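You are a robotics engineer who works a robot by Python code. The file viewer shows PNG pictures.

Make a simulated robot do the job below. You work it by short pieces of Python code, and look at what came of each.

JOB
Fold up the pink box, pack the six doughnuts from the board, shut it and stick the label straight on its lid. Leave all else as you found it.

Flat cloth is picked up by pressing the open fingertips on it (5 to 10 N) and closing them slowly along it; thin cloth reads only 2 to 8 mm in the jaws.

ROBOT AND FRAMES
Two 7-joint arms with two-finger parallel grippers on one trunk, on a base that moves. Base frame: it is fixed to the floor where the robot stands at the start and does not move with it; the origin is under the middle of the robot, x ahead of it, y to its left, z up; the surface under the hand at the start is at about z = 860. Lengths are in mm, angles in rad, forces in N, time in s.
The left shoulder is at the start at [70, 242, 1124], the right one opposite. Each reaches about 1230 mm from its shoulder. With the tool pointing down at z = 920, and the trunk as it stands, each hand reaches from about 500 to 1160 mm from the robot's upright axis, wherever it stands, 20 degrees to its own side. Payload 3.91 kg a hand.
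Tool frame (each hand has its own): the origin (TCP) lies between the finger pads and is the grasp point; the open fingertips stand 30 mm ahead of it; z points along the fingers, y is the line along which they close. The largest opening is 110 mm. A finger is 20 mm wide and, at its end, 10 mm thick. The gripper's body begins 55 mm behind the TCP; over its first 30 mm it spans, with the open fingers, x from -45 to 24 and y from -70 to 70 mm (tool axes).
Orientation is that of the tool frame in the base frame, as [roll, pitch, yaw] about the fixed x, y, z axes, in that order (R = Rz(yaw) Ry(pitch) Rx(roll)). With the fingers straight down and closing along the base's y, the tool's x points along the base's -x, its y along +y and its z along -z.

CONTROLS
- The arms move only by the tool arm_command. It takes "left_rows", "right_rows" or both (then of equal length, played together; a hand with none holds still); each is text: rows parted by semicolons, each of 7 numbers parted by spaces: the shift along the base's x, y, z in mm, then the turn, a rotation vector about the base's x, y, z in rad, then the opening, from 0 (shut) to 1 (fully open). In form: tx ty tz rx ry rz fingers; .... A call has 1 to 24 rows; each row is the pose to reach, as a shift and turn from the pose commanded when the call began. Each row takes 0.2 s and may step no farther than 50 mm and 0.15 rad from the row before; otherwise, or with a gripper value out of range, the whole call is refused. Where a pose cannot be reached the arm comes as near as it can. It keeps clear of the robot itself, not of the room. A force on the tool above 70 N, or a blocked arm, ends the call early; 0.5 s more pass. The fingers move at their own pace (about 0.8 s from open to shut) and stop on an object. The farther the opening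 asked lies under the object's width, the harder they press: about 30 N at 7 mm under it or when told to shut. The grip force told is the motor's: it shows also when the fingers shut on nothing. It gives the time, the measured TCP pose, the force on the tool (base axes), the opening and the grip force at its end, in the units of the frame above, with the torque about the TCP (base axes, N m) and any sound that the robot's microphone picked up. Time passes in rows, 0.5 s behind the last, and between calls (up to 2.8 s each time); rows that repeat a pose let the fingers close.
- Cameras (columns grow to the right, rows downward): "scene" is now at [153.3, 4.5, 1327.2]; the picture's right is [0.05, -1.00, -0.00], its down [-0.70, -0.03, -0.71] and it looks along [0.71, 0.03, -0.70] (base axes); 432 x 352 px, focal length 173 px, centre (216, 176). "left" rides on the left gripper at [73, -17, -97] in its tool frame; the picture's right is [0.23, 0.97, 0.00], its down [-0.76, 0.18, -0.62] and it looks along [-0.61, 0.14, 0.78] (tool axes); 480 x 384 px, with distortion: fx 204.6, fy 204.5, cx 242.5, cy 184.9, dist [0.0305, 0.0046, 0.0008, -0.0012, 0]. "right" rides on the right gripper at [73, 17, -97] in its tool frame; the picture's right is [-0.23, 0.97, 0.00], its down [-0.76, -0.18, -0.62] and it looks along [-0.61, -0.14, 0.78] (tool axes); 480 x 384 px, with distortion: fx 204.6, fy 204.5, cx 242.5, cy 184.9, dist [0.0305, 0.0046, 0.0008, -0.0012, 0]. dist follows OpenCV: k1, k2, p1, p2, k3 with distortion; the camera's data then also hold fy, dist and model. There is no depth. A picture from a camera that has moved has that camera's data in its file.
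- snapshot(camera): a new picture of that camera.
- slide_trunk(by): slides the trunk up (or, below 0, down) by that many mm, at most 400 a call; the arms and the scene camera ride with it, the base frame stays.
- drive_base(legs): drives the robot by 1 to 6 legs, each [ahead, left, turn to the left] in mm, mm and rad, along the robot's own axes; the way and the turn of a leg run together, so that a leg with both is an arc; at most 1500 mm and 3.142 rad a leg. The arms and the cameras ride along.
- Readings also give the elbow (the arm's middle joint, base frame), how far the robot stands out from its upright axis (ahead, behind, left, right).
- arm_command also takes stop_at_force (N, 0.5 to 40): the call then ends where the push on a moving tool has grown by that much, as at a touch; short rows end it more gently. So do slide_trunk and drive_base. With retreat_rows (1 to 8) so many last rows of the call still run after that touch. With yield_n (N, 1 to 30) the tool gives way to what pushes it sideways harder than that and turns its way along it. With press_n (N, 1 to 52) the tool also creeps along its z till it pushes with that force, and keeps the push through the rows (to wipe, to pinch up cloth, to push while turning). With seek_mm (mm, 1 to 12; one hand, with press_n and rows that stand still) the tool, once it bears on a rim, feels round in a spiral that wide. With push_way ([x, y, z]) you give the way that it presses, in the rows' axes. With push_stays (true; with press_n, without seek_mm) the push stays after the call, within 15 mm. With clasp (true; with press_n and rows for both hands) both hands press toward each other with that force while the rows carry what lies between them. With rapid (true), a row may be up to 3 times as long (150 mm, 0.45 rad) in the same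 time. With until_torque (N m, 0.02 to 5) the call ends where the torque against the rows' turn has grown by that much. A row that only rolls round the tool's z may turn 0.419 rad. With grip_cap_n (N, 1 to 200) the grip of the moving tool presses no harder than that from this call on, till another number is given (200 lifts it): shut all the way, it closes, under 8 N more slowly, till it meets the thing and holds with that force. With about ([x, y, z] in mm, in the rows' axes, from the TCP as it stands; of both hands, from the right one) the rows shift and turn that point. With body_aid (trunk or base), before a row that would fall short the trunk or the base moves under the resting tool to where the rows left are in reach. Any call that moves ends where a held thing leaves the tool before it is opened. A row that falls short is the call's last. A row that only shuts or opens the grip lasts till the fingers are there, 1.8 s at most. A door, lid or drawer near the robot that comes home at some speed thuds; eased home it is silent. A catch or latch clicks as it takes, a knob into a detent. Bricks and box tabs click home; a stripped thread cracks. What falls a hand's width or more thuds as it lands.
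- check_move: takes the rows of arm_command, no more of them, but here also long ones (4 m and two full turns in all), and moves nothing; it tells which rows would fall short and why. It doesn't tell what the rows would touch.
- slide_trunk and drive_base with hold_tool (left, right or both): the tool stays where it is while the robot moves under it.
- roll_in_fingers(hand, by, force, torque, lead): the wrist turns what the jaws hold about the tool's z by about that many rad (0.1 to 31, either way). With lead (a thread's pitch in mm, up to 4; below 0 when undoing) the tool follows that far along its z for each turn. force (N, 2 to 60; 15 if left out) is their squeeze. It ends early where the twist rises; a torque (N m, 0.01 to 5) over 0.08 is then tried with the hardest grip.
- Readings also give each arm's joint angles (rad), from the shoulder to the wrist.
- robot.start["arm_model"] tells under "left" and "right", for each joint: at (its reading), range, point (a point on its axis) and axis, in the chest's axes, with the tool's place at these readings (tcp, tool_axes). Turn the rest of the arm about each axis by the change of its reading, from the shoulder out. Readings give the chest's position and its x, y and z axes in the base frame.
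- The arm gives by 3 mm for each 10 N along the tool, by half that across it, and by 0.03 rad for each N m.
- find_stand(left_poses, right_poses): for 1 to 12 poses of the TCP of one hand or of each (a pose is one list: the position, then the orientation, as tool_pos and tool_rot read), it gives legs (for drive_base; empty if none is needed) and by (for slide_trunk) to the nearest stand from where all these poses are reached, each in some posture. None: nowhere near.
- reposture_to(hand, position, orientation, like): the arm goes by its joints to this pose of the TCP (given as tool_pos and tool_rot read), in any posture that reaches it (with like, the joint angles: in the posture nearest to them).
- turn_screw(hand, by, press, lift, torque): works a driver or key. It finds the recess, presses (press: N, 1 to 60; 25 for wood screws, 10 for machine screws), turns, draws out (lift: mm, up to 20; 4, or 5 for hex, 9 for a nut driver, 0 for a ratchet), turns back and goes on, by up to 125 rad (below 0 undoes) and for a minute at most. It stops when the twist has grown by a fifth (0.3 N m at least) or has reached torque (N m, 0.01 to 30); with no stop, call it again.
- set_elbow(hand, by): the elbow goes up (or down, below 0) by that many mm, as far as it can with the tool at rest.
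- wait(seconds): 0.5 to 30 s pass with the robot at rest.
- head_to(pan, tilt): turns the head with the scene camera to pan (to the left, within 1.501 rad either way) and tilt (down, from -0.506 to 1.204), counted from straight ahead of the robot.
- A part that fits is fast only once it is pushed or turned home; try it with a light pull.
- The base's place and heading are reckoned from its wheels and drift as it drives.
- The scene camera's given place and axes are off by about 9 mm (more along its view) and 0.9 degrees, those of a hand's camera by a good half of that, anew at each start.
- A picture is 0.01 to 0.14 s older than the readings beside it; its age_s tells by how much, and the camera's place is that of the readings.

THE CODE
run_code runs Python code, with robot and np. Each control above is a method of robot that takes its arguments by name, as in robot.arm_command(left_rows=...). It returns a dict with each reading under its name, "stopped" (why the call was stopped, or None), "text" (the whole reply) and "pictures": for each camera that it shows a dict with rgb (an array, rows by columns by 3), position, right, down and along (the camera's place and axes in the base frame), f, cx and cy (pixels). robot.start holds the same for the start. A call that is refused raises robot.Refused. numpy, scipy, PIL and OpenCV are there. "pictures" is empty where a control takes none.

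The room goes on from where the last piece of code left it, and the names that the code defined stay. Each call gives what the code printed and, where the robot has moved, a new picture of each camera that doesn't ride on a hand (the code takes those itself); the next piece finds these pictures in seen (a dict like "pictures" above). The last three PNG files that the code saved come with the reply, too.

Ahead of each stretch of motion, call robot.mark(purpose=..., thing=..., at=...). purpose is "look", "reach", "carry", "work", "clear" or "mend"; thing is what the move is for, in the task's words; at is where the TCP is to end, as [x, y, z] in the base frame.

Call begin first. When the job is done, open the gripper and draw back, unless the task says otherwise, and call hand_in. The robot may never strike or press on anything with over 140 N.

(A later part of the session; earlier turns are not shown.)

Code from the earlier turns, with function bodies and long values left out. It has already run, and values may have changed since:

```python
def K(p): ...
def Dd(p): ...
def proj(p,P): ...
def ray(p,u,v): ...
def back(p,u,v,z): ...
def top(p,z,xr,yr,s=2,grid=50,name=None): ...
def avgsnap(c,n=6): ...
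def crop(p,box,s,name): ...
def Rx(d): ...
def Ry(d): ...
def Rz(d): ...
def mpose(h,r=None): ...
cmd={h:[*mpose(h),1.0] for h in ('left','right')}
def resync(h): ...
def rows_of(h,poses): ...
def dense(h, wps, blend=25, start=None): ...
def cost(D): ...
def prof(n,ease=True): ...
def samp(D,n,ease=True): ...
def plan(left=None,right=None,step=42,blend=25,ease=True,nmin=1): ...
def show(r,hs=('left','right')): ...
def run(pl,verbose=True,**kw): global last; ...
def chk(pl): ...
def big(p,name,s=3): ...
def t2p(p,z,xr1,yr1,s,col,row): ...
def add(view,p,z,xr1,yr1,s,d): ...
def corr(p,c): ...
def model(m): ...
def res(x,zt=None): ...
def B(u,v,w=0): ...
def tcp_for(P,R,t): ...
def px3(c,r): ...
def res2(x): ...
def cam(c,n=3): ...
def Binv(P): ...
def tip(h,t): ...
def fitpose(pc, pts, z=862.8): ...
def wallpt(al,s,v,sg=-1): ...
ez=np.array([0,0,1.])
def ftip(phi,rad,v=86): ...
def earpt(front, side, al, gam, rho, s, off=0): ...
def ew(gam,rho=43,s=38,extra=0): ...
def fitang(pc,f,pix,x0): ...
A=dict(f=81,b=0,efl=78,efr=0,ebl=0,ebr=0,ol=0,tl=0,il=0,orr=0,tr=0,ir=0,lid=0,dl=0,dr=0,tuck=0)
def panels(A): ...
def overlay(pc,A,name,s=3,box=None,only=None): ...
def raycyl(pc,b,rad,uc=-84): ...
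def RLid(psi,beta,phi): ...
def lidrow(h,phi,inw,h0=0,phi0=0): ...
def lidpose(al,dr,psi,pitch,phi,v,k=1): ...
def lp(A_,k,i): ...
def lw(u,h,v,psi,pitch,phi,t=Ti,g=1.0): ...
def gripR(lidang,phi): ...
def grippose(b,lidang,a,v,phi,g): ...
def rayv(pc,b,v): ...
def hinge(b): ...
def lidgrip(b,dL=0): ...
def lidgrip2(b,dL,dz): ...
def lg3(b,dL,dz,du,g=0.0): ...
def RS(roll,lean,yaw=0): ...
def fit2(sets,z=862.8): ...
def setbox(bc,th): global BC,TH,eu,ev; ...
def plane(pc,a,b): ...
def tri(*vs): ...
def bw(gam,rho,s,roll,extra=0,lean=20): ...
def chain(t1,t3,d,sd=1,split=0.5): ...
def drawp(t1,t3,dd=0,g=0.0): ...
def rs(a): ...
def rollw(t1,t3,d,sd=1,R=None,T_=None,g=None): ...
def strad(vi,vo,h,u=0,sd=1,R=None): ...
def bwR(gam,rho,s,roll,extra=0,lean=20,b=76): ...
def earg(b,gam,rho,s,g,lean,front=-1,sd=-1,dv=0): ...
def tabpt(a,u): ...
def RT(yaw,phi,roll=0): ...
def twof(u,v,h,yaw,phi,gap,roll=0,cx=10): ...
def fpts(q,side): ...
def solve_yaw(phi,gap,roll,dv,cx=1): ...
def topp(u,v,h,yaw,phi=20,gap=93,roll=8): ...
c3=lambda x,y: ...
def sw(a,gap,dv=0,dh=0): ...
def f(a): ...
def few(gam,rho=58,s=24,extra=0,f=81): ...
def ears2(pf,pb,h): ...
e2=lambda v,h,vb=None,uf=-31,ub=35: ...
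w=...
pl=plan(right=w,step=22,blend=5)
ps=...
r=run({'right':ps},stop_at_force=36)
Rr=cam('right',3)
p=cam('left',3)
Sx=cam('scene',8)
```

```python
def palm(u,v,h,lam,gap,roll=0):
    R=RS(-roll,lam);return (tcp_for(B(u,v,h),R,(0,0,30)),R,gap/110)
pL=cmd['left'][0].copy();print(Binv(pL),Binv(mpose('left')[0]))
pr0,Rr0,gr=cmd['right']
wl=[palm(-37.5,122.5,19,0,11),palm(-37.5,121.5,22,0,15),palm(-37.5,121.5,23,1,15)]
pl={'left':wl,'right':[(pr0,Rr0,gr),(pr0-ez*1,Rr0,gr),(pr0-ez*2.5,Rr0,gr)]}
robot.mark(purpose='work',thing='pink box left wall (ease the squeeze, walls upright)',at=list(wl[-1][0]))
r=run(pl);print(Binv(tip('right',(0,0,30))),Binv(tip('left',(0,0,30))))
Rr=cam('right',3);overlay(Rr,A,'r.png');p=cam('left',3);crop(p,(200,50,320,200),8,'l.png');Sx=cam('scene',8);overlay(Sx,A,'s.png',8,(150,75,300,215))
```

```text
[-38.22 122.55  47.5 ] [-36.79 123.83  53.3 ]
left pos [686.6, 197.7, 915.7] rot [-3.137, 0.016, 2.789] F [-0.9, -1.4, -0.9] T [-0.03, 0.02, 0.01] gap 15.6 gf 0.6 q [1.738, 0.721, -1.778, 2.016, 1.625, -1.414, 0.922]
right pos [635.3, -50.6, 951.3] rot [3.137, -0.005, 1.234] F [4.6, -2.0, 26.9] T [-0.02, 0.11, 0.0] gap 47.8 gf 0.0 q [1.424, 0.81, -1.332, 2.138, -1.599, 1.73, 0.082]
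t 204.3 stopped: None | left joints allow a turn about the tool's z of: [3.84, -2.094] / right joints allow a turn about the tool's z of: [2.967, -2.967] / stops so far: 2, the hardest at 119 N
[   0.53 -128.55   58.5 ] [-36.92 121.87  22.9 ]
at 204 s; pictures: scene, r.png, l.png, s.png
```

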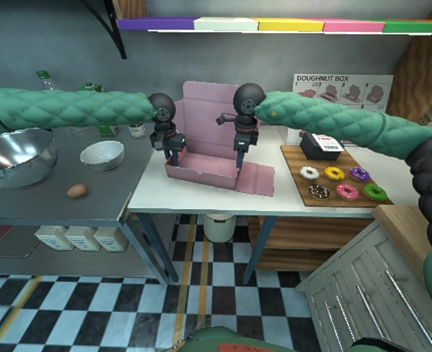

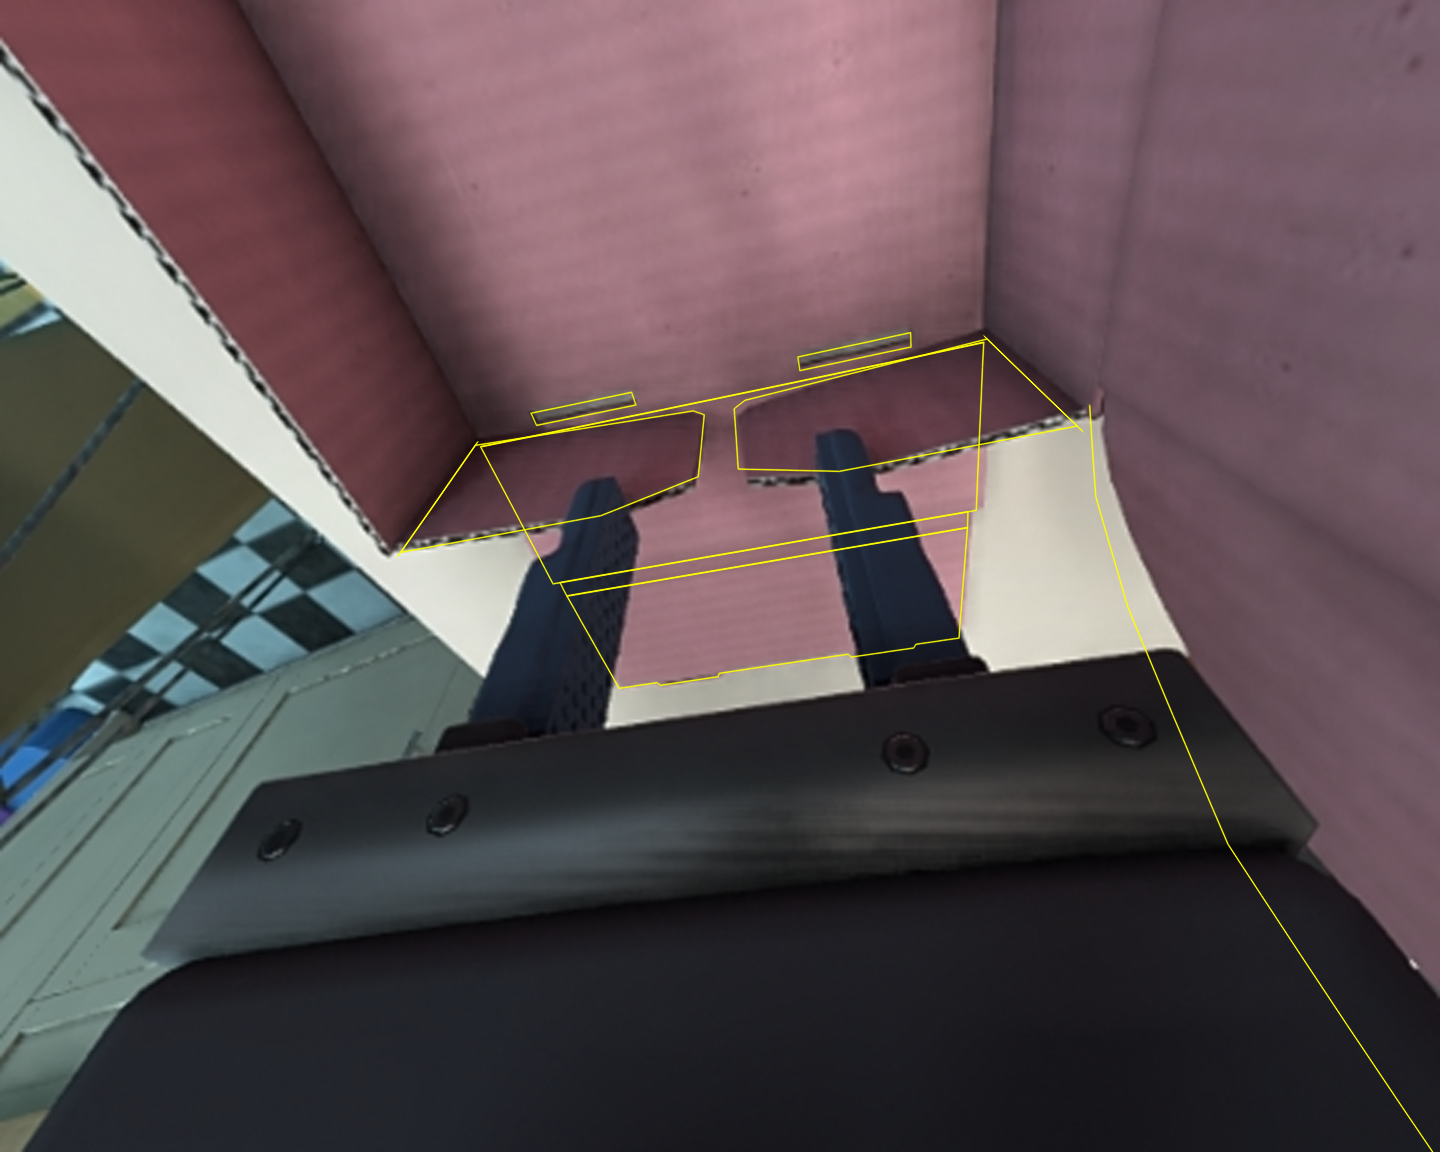

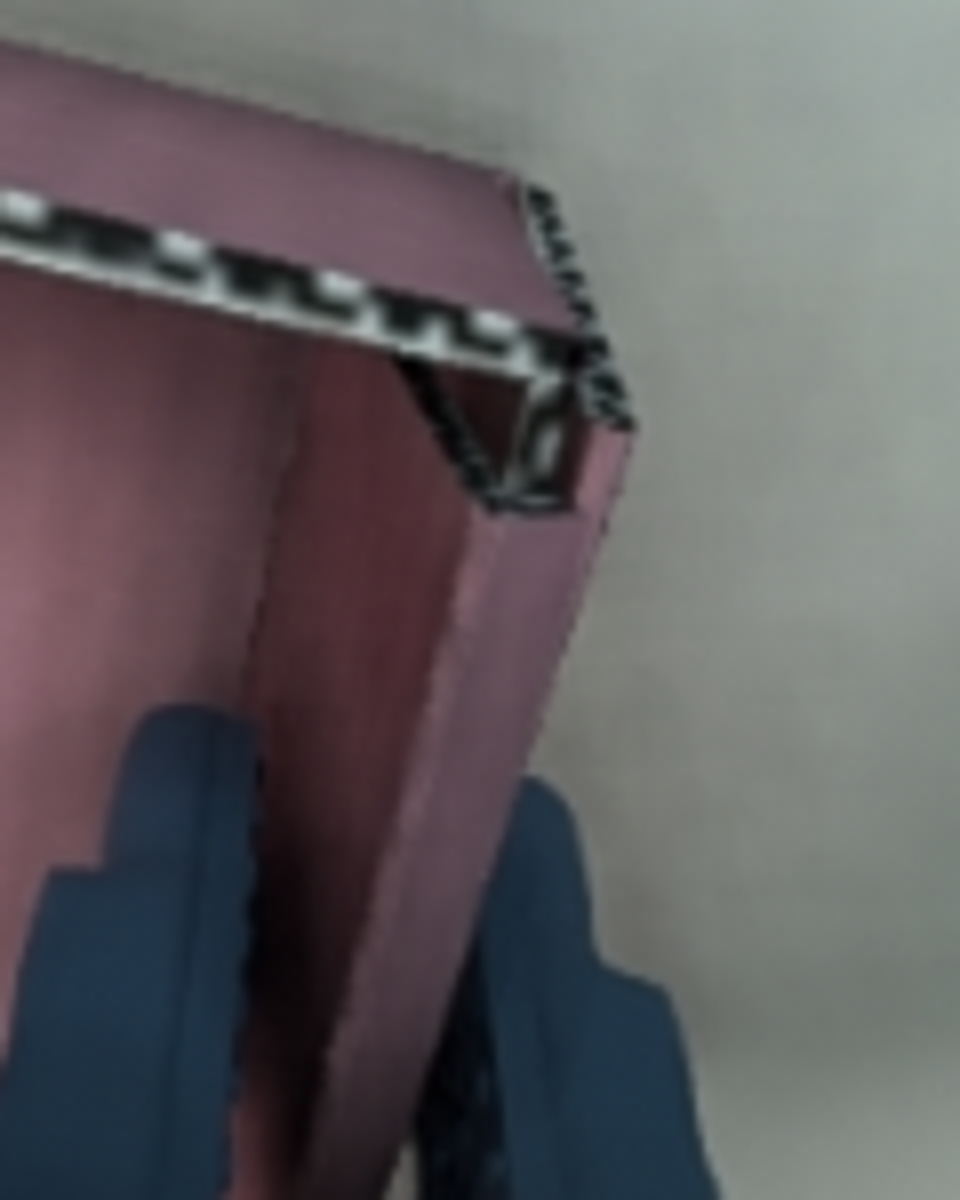

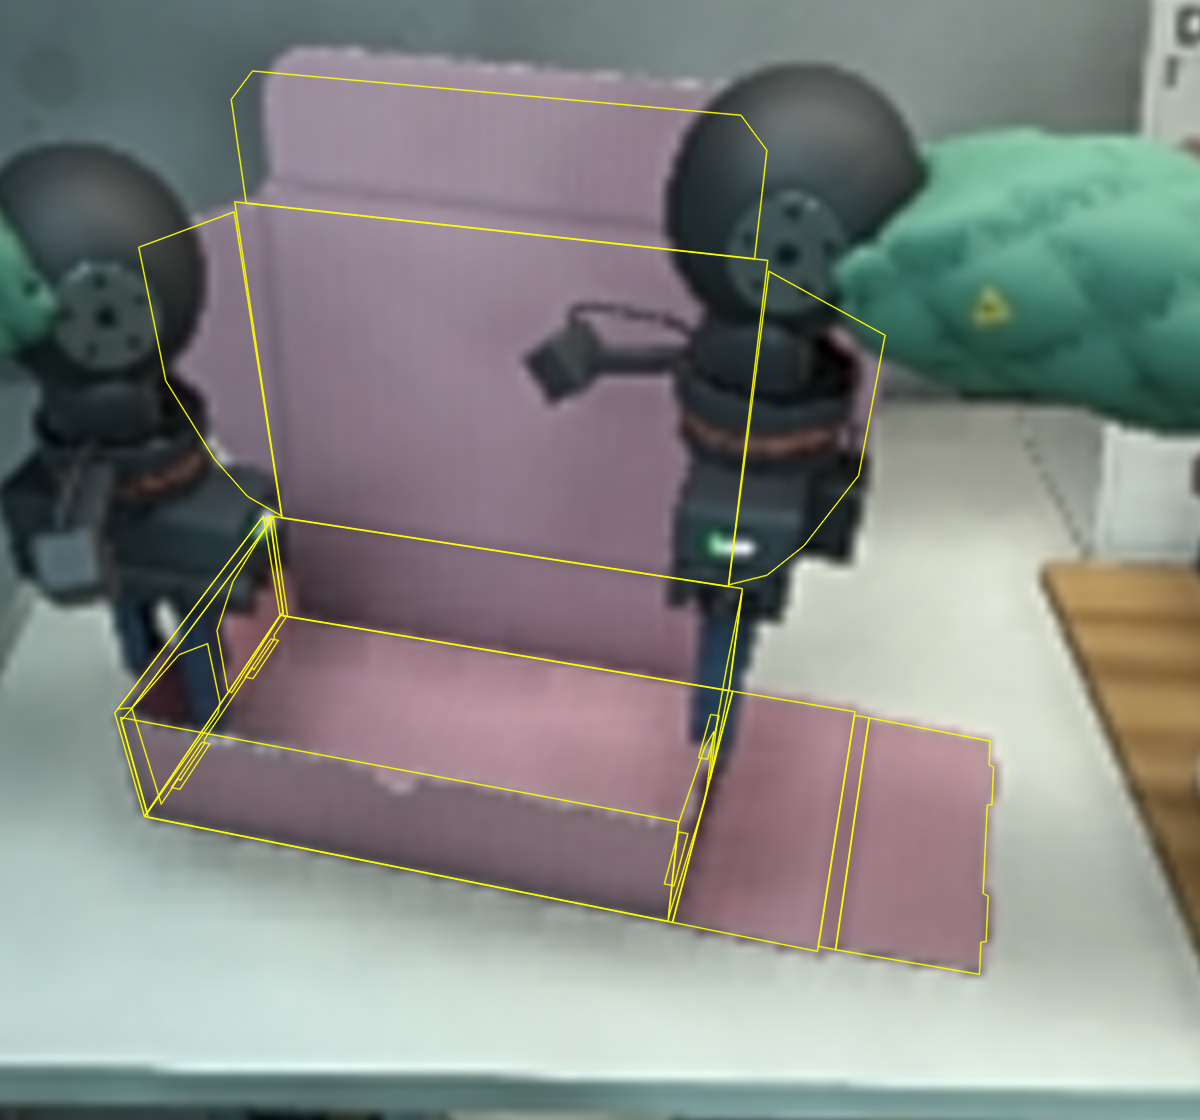

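```python
wl=[palm(-20,122,24,15,15),palm(0,122,26,32,15),palm(10,122,27,40,15)]
pl=plan(left=wl,step=34,blend=8);chk(pl)
robot.mark(purpose='work',thing='pink box left wall (palm edge over its top)',at=list(wl[-1][0]))
r=run(pl);print(Binv(tip('left',(0,0,30))),Binv(tip('left',(24,0,-55))),r['right_force'],r['left_elbow'])
p=cam('left',3);overlay(p,A,'l.png');Sx=cam('scene',8);overlay(Sx,A,'s.png',8,(130,75,280,215))
```

```text
8 rows: every row is in reach
left pos [711.4, 188.5, 912.8] rot [-3.138, 0.691, 2.784] F [-1.3, -1.7, 0.2] T [-0.04, 0.03, -0.07] gap 15.6 gf 1.3 q [1.655, 0.833, -1.787, 2.211, 0.862, -1.098, 1.229]
t 206.6 stopped: None | left joints allow a turn about the tool's z of: [4.712, -3.142] / stops so far: 2, the hardest at 119 N
[  8.17 121.77  26.88] [-64.49 122.38  77.09] [3.1, -3.5, 27.4] [457.9, 706.9, 1146.1]
at 207 s; pictures: scene, l.png, s.png
```

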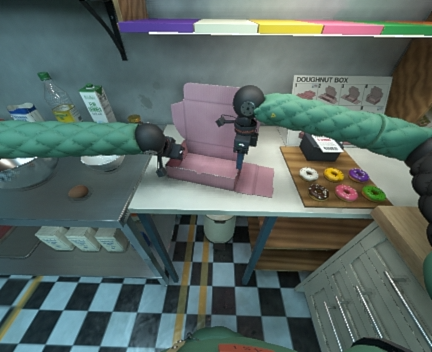

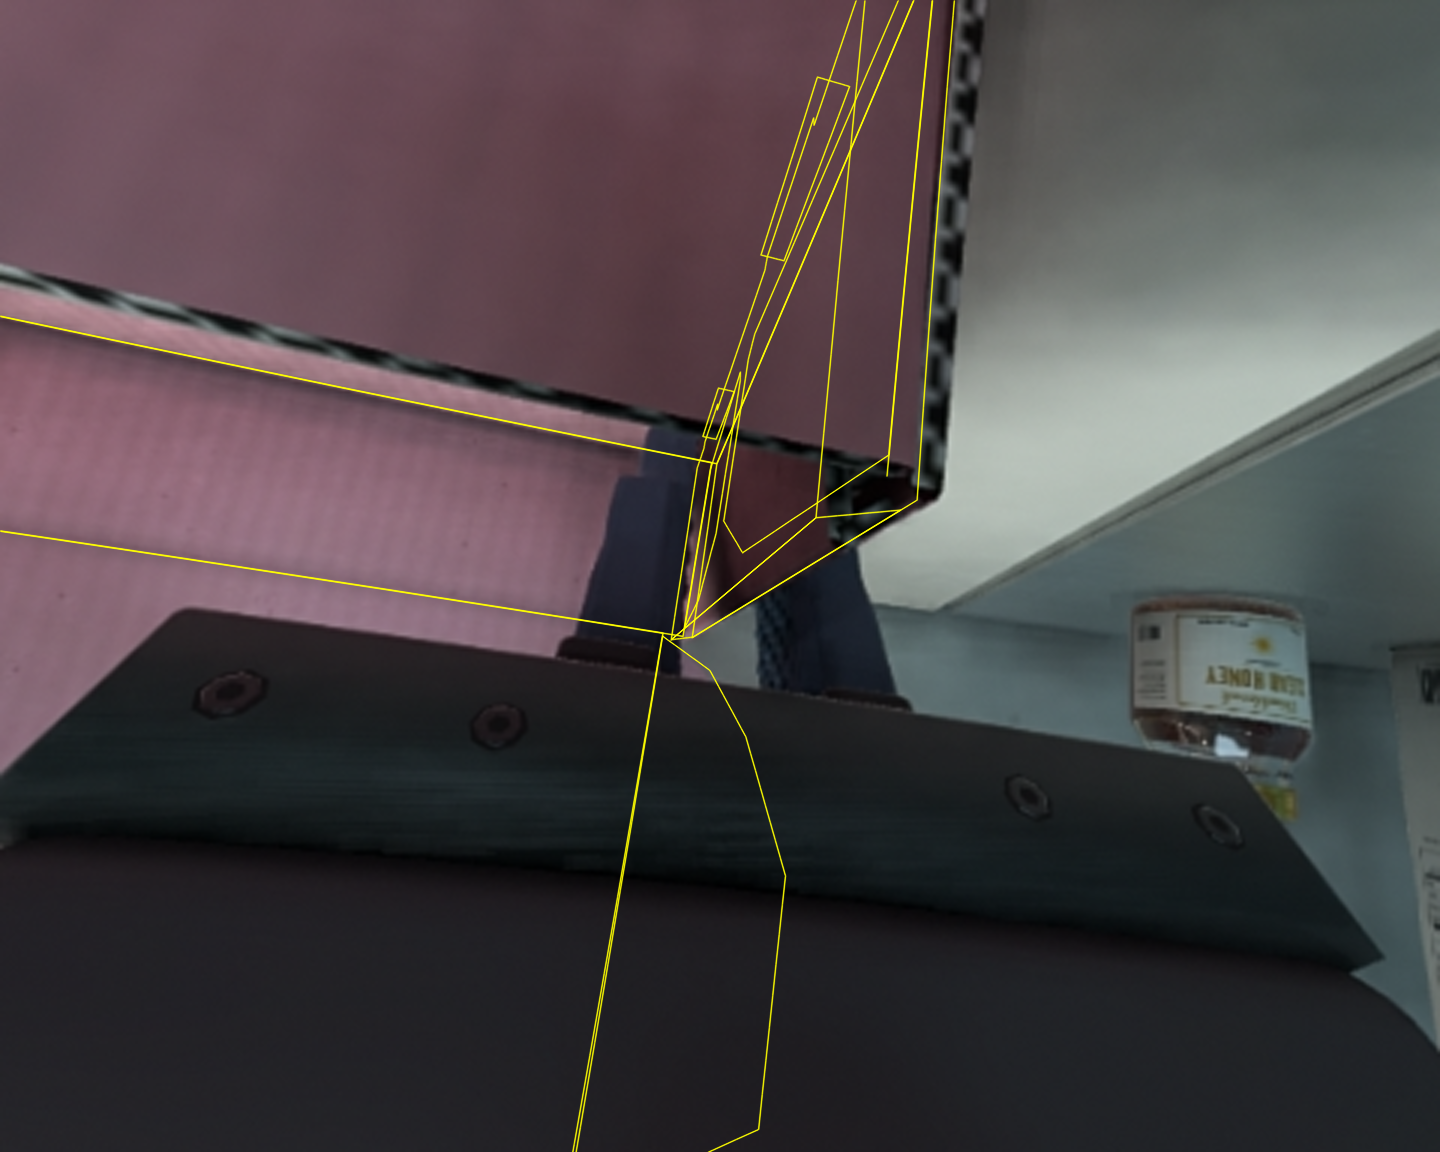

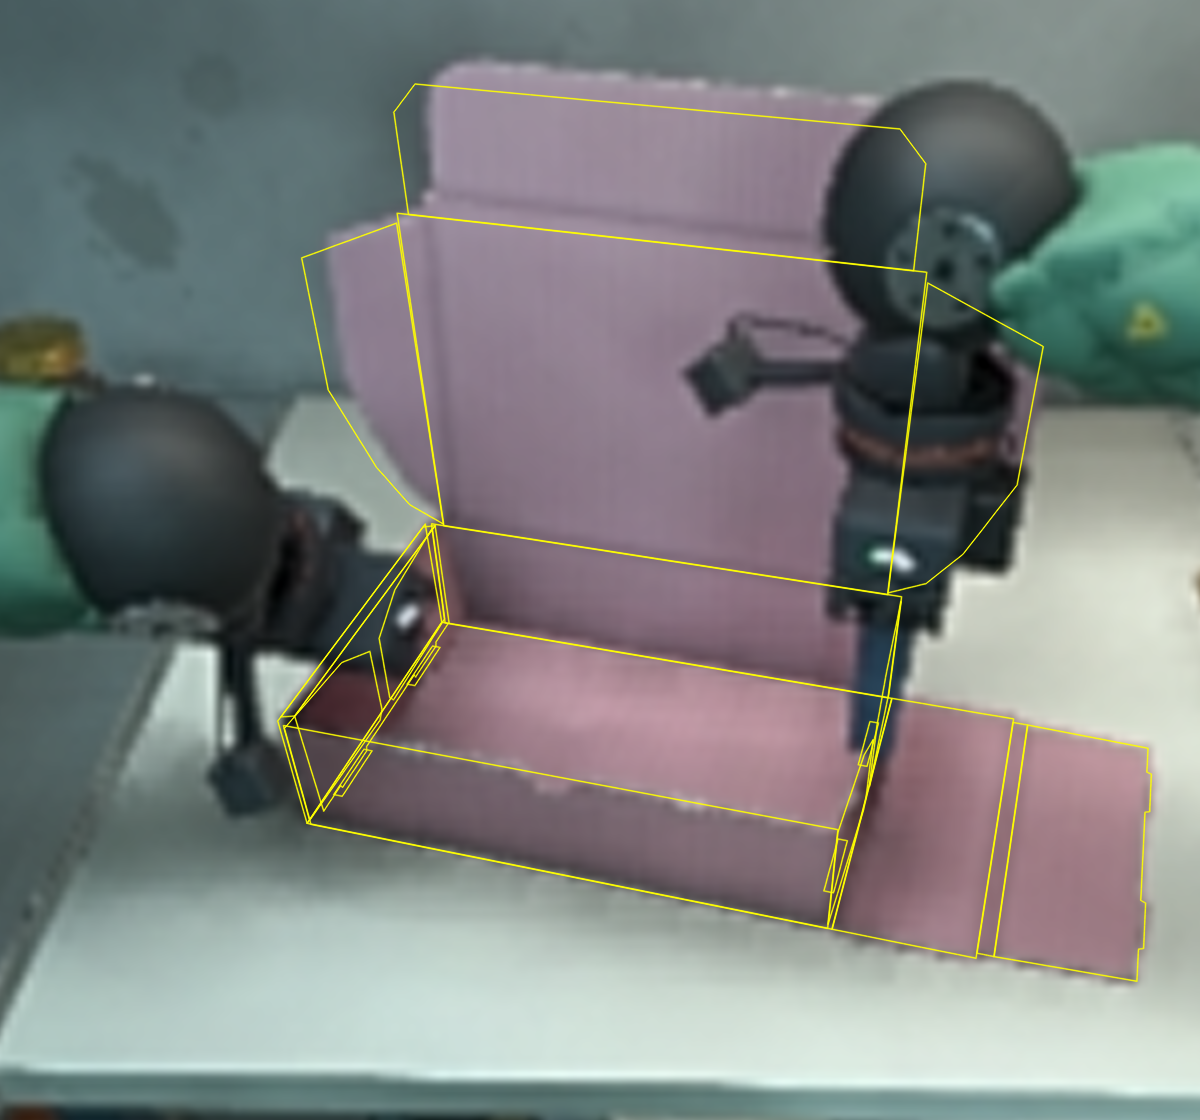

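```python
wl=[palm(10,123,27,40,10),palm(10,124,26,40,6.3),palm(10,124,25,40,6.3)]
robot.mark(purpose='work',thing='pink box left inner wall (press tabs into slots)',at=list(palm(10,124,15,40,6.3)[0]))
r=run({'left':wl})
wl=[palm(10,124,h,40,6.3) for h in (22,19,16,13,10,7,5)]
r=run({'left':wl},stop_at_force=35);print(Binv(tip('left',(0,0,30))),Binv(tip('left',(24,0,-55))),r['right_force'])
p=cam('left',3);crop(p,(200,120,330,240),8,'l.png');Sx=cam('scene',8);overlay(Sx,A,'s.png',8,(130,75,280,215))
```

```text
left pos [713.5, 190.7, 913.5] rot [-3.136, 0.698, 2.787] F [0.4, -0.6, 5.0] T [-0.02, 0.1, -0.14] gap 9.1 gf 11.7 q [1.651, 0.836, -1.785, 2.211, 0.859, -1.094, 1.229]
t 207.7 stopped: None | left joints allow a turn about the tool's z of: [4.712, -3.142] / stops so far: 2, the hardest at 119 N
left pos [712.8, 190.0, 899.8] rot [3.142, 0.695, 2.784] F [2.8, -1.6, 23.3] T [0.23, 0.4, -0.09] gap 9.1 gf 11.4 q [1.628, 0.833, -1.789, 2.204, 0.834, -1.093, 1.23]
t 210.0 stopped: None | left joints allow a turn about the tool's z of: [4.887, -3.142] / stops so far: 2, the hardest at 119 N
[  9.06 123.76  13.96] [-63.81 124.1   63.87] [3.5, -2.3, 26.3]
at 210 s; pictures: scene, l.png, s.png
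```

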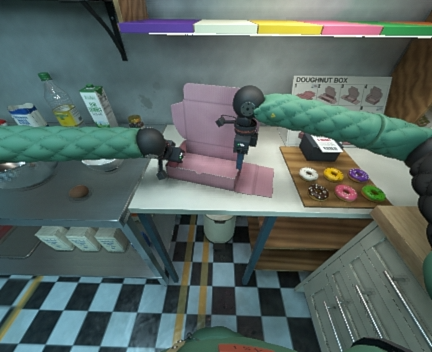

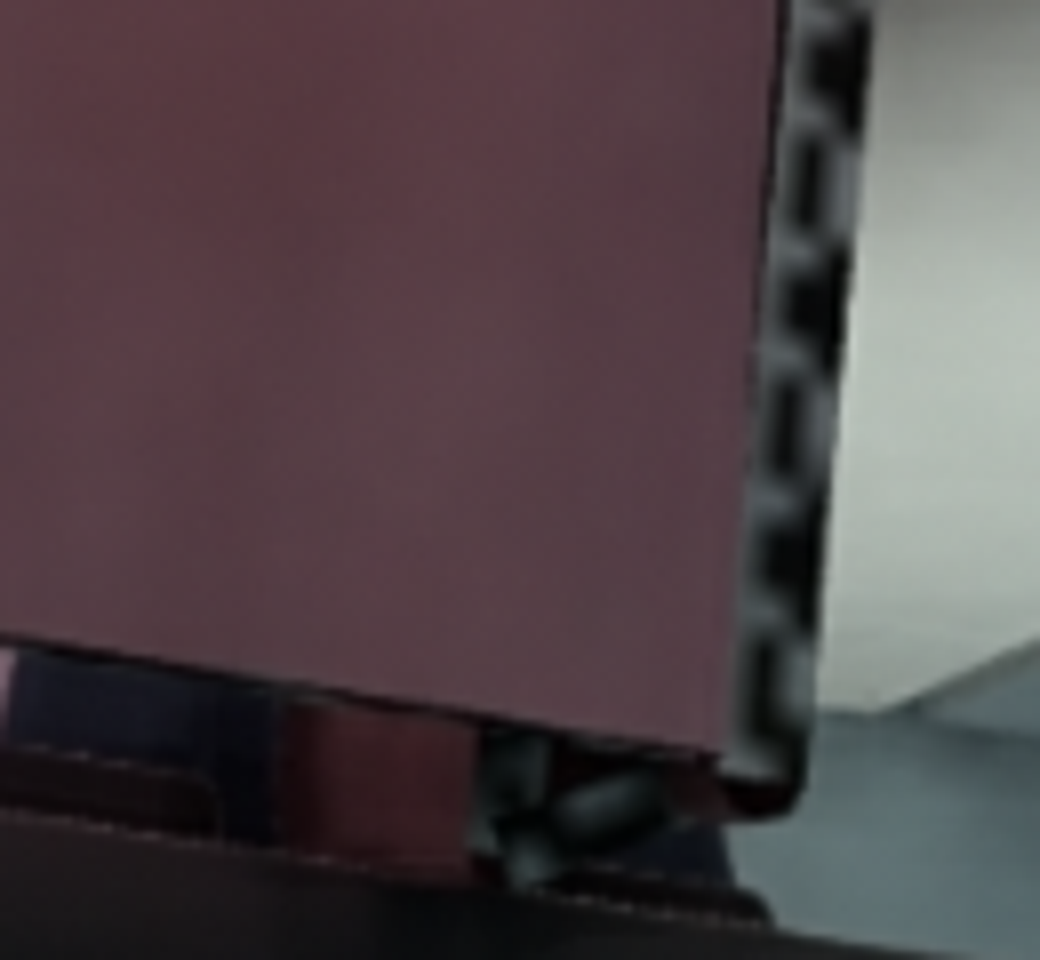

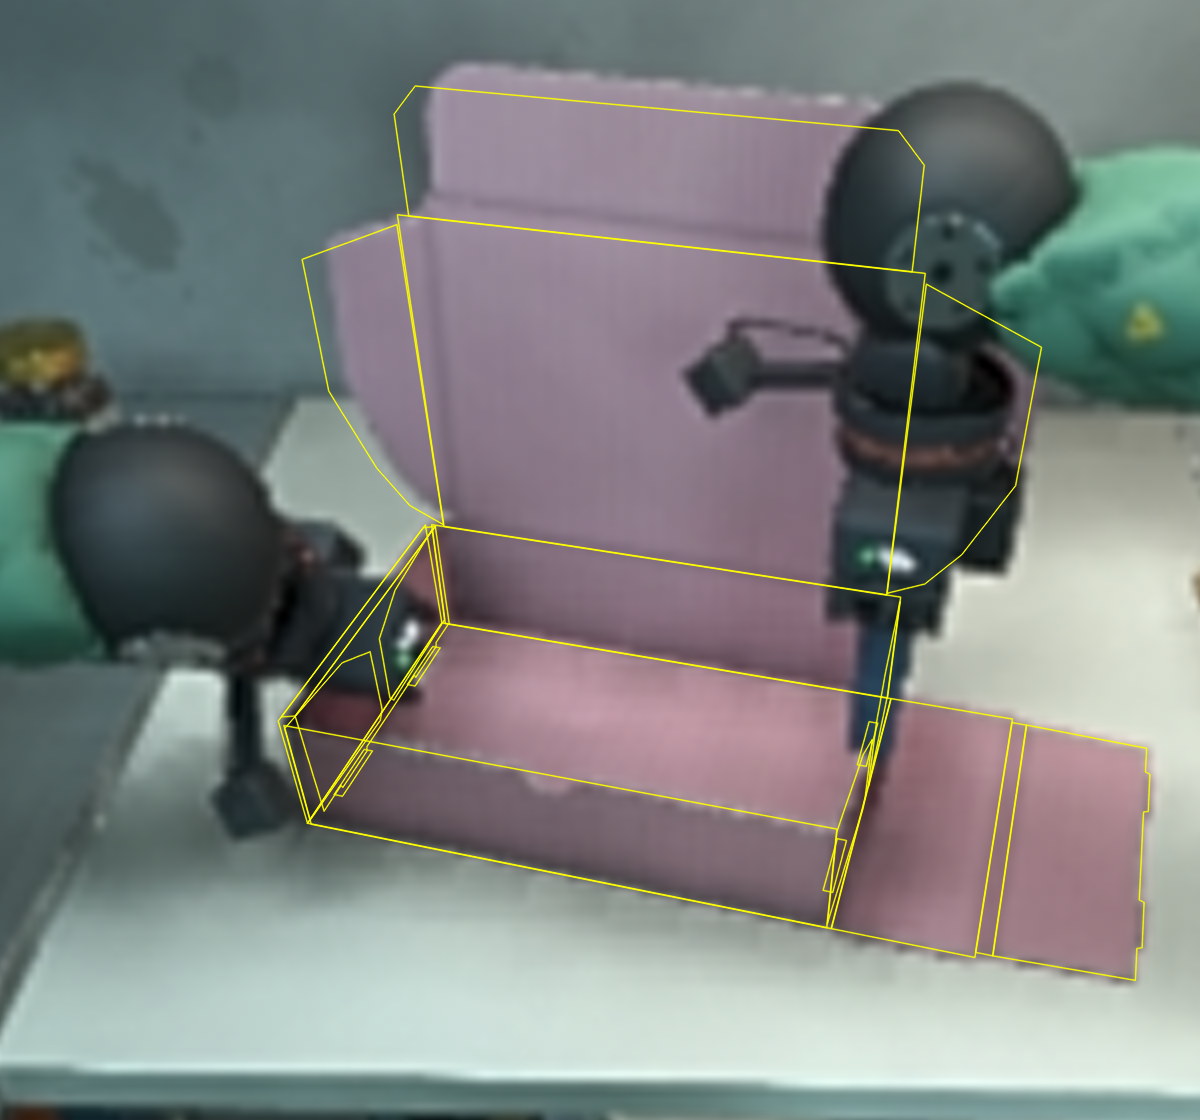

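```python
wl=[palm(10,124,h,40,6.3) for h in (3,1,-1,-3,-5,-5)]
robot.mark(purpose='work',thing='pink box left inner wall (press tabs into slots)',at=list(palm(10,124,11,40,6.3)[0]))
r=run({'left':wl},stop_at_force=28);print(Binv(tip('left',(0,0,30))),Binv(tip('left',(24,0,-55))),r['right_force'])
p=cam('left',3);crop(p,(200,120,330,240),8,'l.png')
```

```text
left pos [712.9, 190.4, 896.4] rot [3.141, 0.671, 2.785] F [3.7, 0.3, 35.8] T [0.51, 1.18, -0.02] gap 9.6 gf 12.6 q [1.627, 0.829, -1.789, 2.196, 0.859, -1.098, 1.218]
t 211.4 stopped: None | left joints allow a turn about the tool's z of: [4.887, -3.142] / heard: click, click / stops so far: 2, the hardest at 119 N
[  8.45 124.22  10.1 ] [-63.19 124.4   61.75] [4.5, -3.5, 24.8]
at 211 s; pictures: scene, l.png
```

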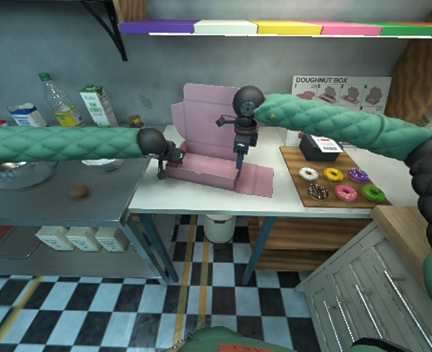

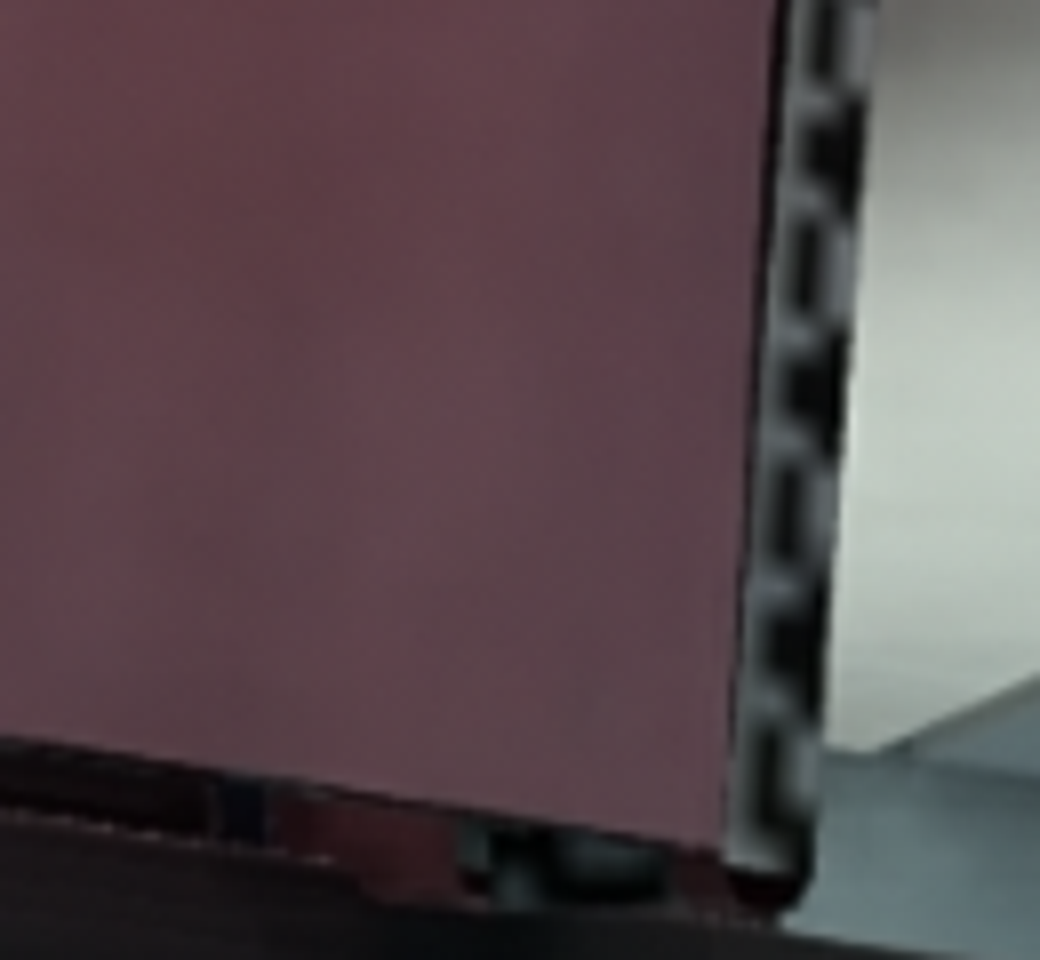

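```python
pr0,Rr0,gr=cmd['right']
robot.mark(purpose='clear',thing='pink box left wall',at=list(B(-10,60,34)))
r=run({'left':[palm(10,124,8,40,16),palm(9,124,17,40,24),palm(7,124,32,39,28)],'right':[(pr0,Rr0,gr),(pr0+ez*5,Rr0,gr),(pr0+ez*16,Rr0,gr)]},verbose=False)
wl=[palm(0,123,78,26,34),palm(-8,75,84,6,52),palm(-10,60,60,0,60),palm(-10,60,4,0,60)]
TkR=(10,-33,30);RFR=RS(-2.5,0,-4)
wr=[(B(0,-133,114),RS(0,0,-82),0.5),(B(-8,-195,116),RS(-1,0,-38),0.6),(tcp_for(B(-24,-265,45),RFR,TkR),RFR,0.6),(tcp_for(B(-24,-265,9),RFR,TkR),RFR,0.6)]
pl=plan(left=wl,right=wr,step=44,blend=16);chk(pl)
robot.mark(purpose='reach',thing='pink box right side flap',at=list(wr[-1][0]))
r=run(pl);print(Binv(tip('left',(0,0,30))),Binv(tip('right',TkR)),r['left_elbow'],r['right_elbow'])
resync('left');p0,R0_,g=cmd['left'];cmd['left'][2]=60/110
robot.mark(purpose='work',thing='pink box floor (hold down)',at=list(p0-ez*4))
r=run({'left':[(p0-ez*d,RS(0,0),60/110) for d in (2,3.5,3.5,3.5,3.5)]},press_n=30,push_way=[0,0,-1],push_stays=True)
A.update(ol=90,tl=88,il=92,f=86,b=86,lid=-2,efr=88,ebr=86)
Rr=cam('right',3);overlay(Rr,A,'r.png');p=cam('left',3);overlay(p,A,'l.png');Sx=cam('scene',8);overlay(Sx,A,'s.png',8,(150,75,300,215))
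```

```text
14 rows: every row is in reach
left pos [692.3, 130.6, 897.5] rot [3.141, 0.002, 2.787] F [0.0, -0.1, -0.1] T [0.02, 0.01, -0.01] gap 59.7 gf 0.0 q [1.721, 0.592, -1.791, 1.957, 1.627, -1.395, 0.99]
right pos [586.4, -145.7, 901.9] rot [3.099, -0.004, 2.718] F [-0.2, -0.7, 0.9] T [-0.02, 0.01, -0.02] gap 65.1 gf 0.1 q [1.332, 1.052, -1.333, 2.279, -1.651, 1.623, -1.508]
t 216.9 stopped: None | left joints allow a turn about the tool's z of: [3.84, -1.92] / right joints allow a turn about the tool's z of: [4.538, -1.396] / stops so far: 2, the hardest at 119 N
[-8.77 61.04  4.7 ] [ -24.9  -265.75    7.76] [532.7, 605.0, 1177.9] [367.4, -605.2, 1051.6]
left pos [692.6, 129.5, 893.2] rot [3.141, 0.004, 2.787] F [-3.6, 2.2, 31.8] T [0.04, 0.19, -0.02] gap 59.5 gf 0.0 q [1.709, 0.588, -1.791, 1.948, 1.616, -1.391, 0.986]
t 218.1 stopped: None | left joints allow a turn about the tool's z of: [3.84, -1.92] / stops so far: 2, the hardest at 119 N
at 218 s; pictures: scene, r.png, l.png, s.png
```

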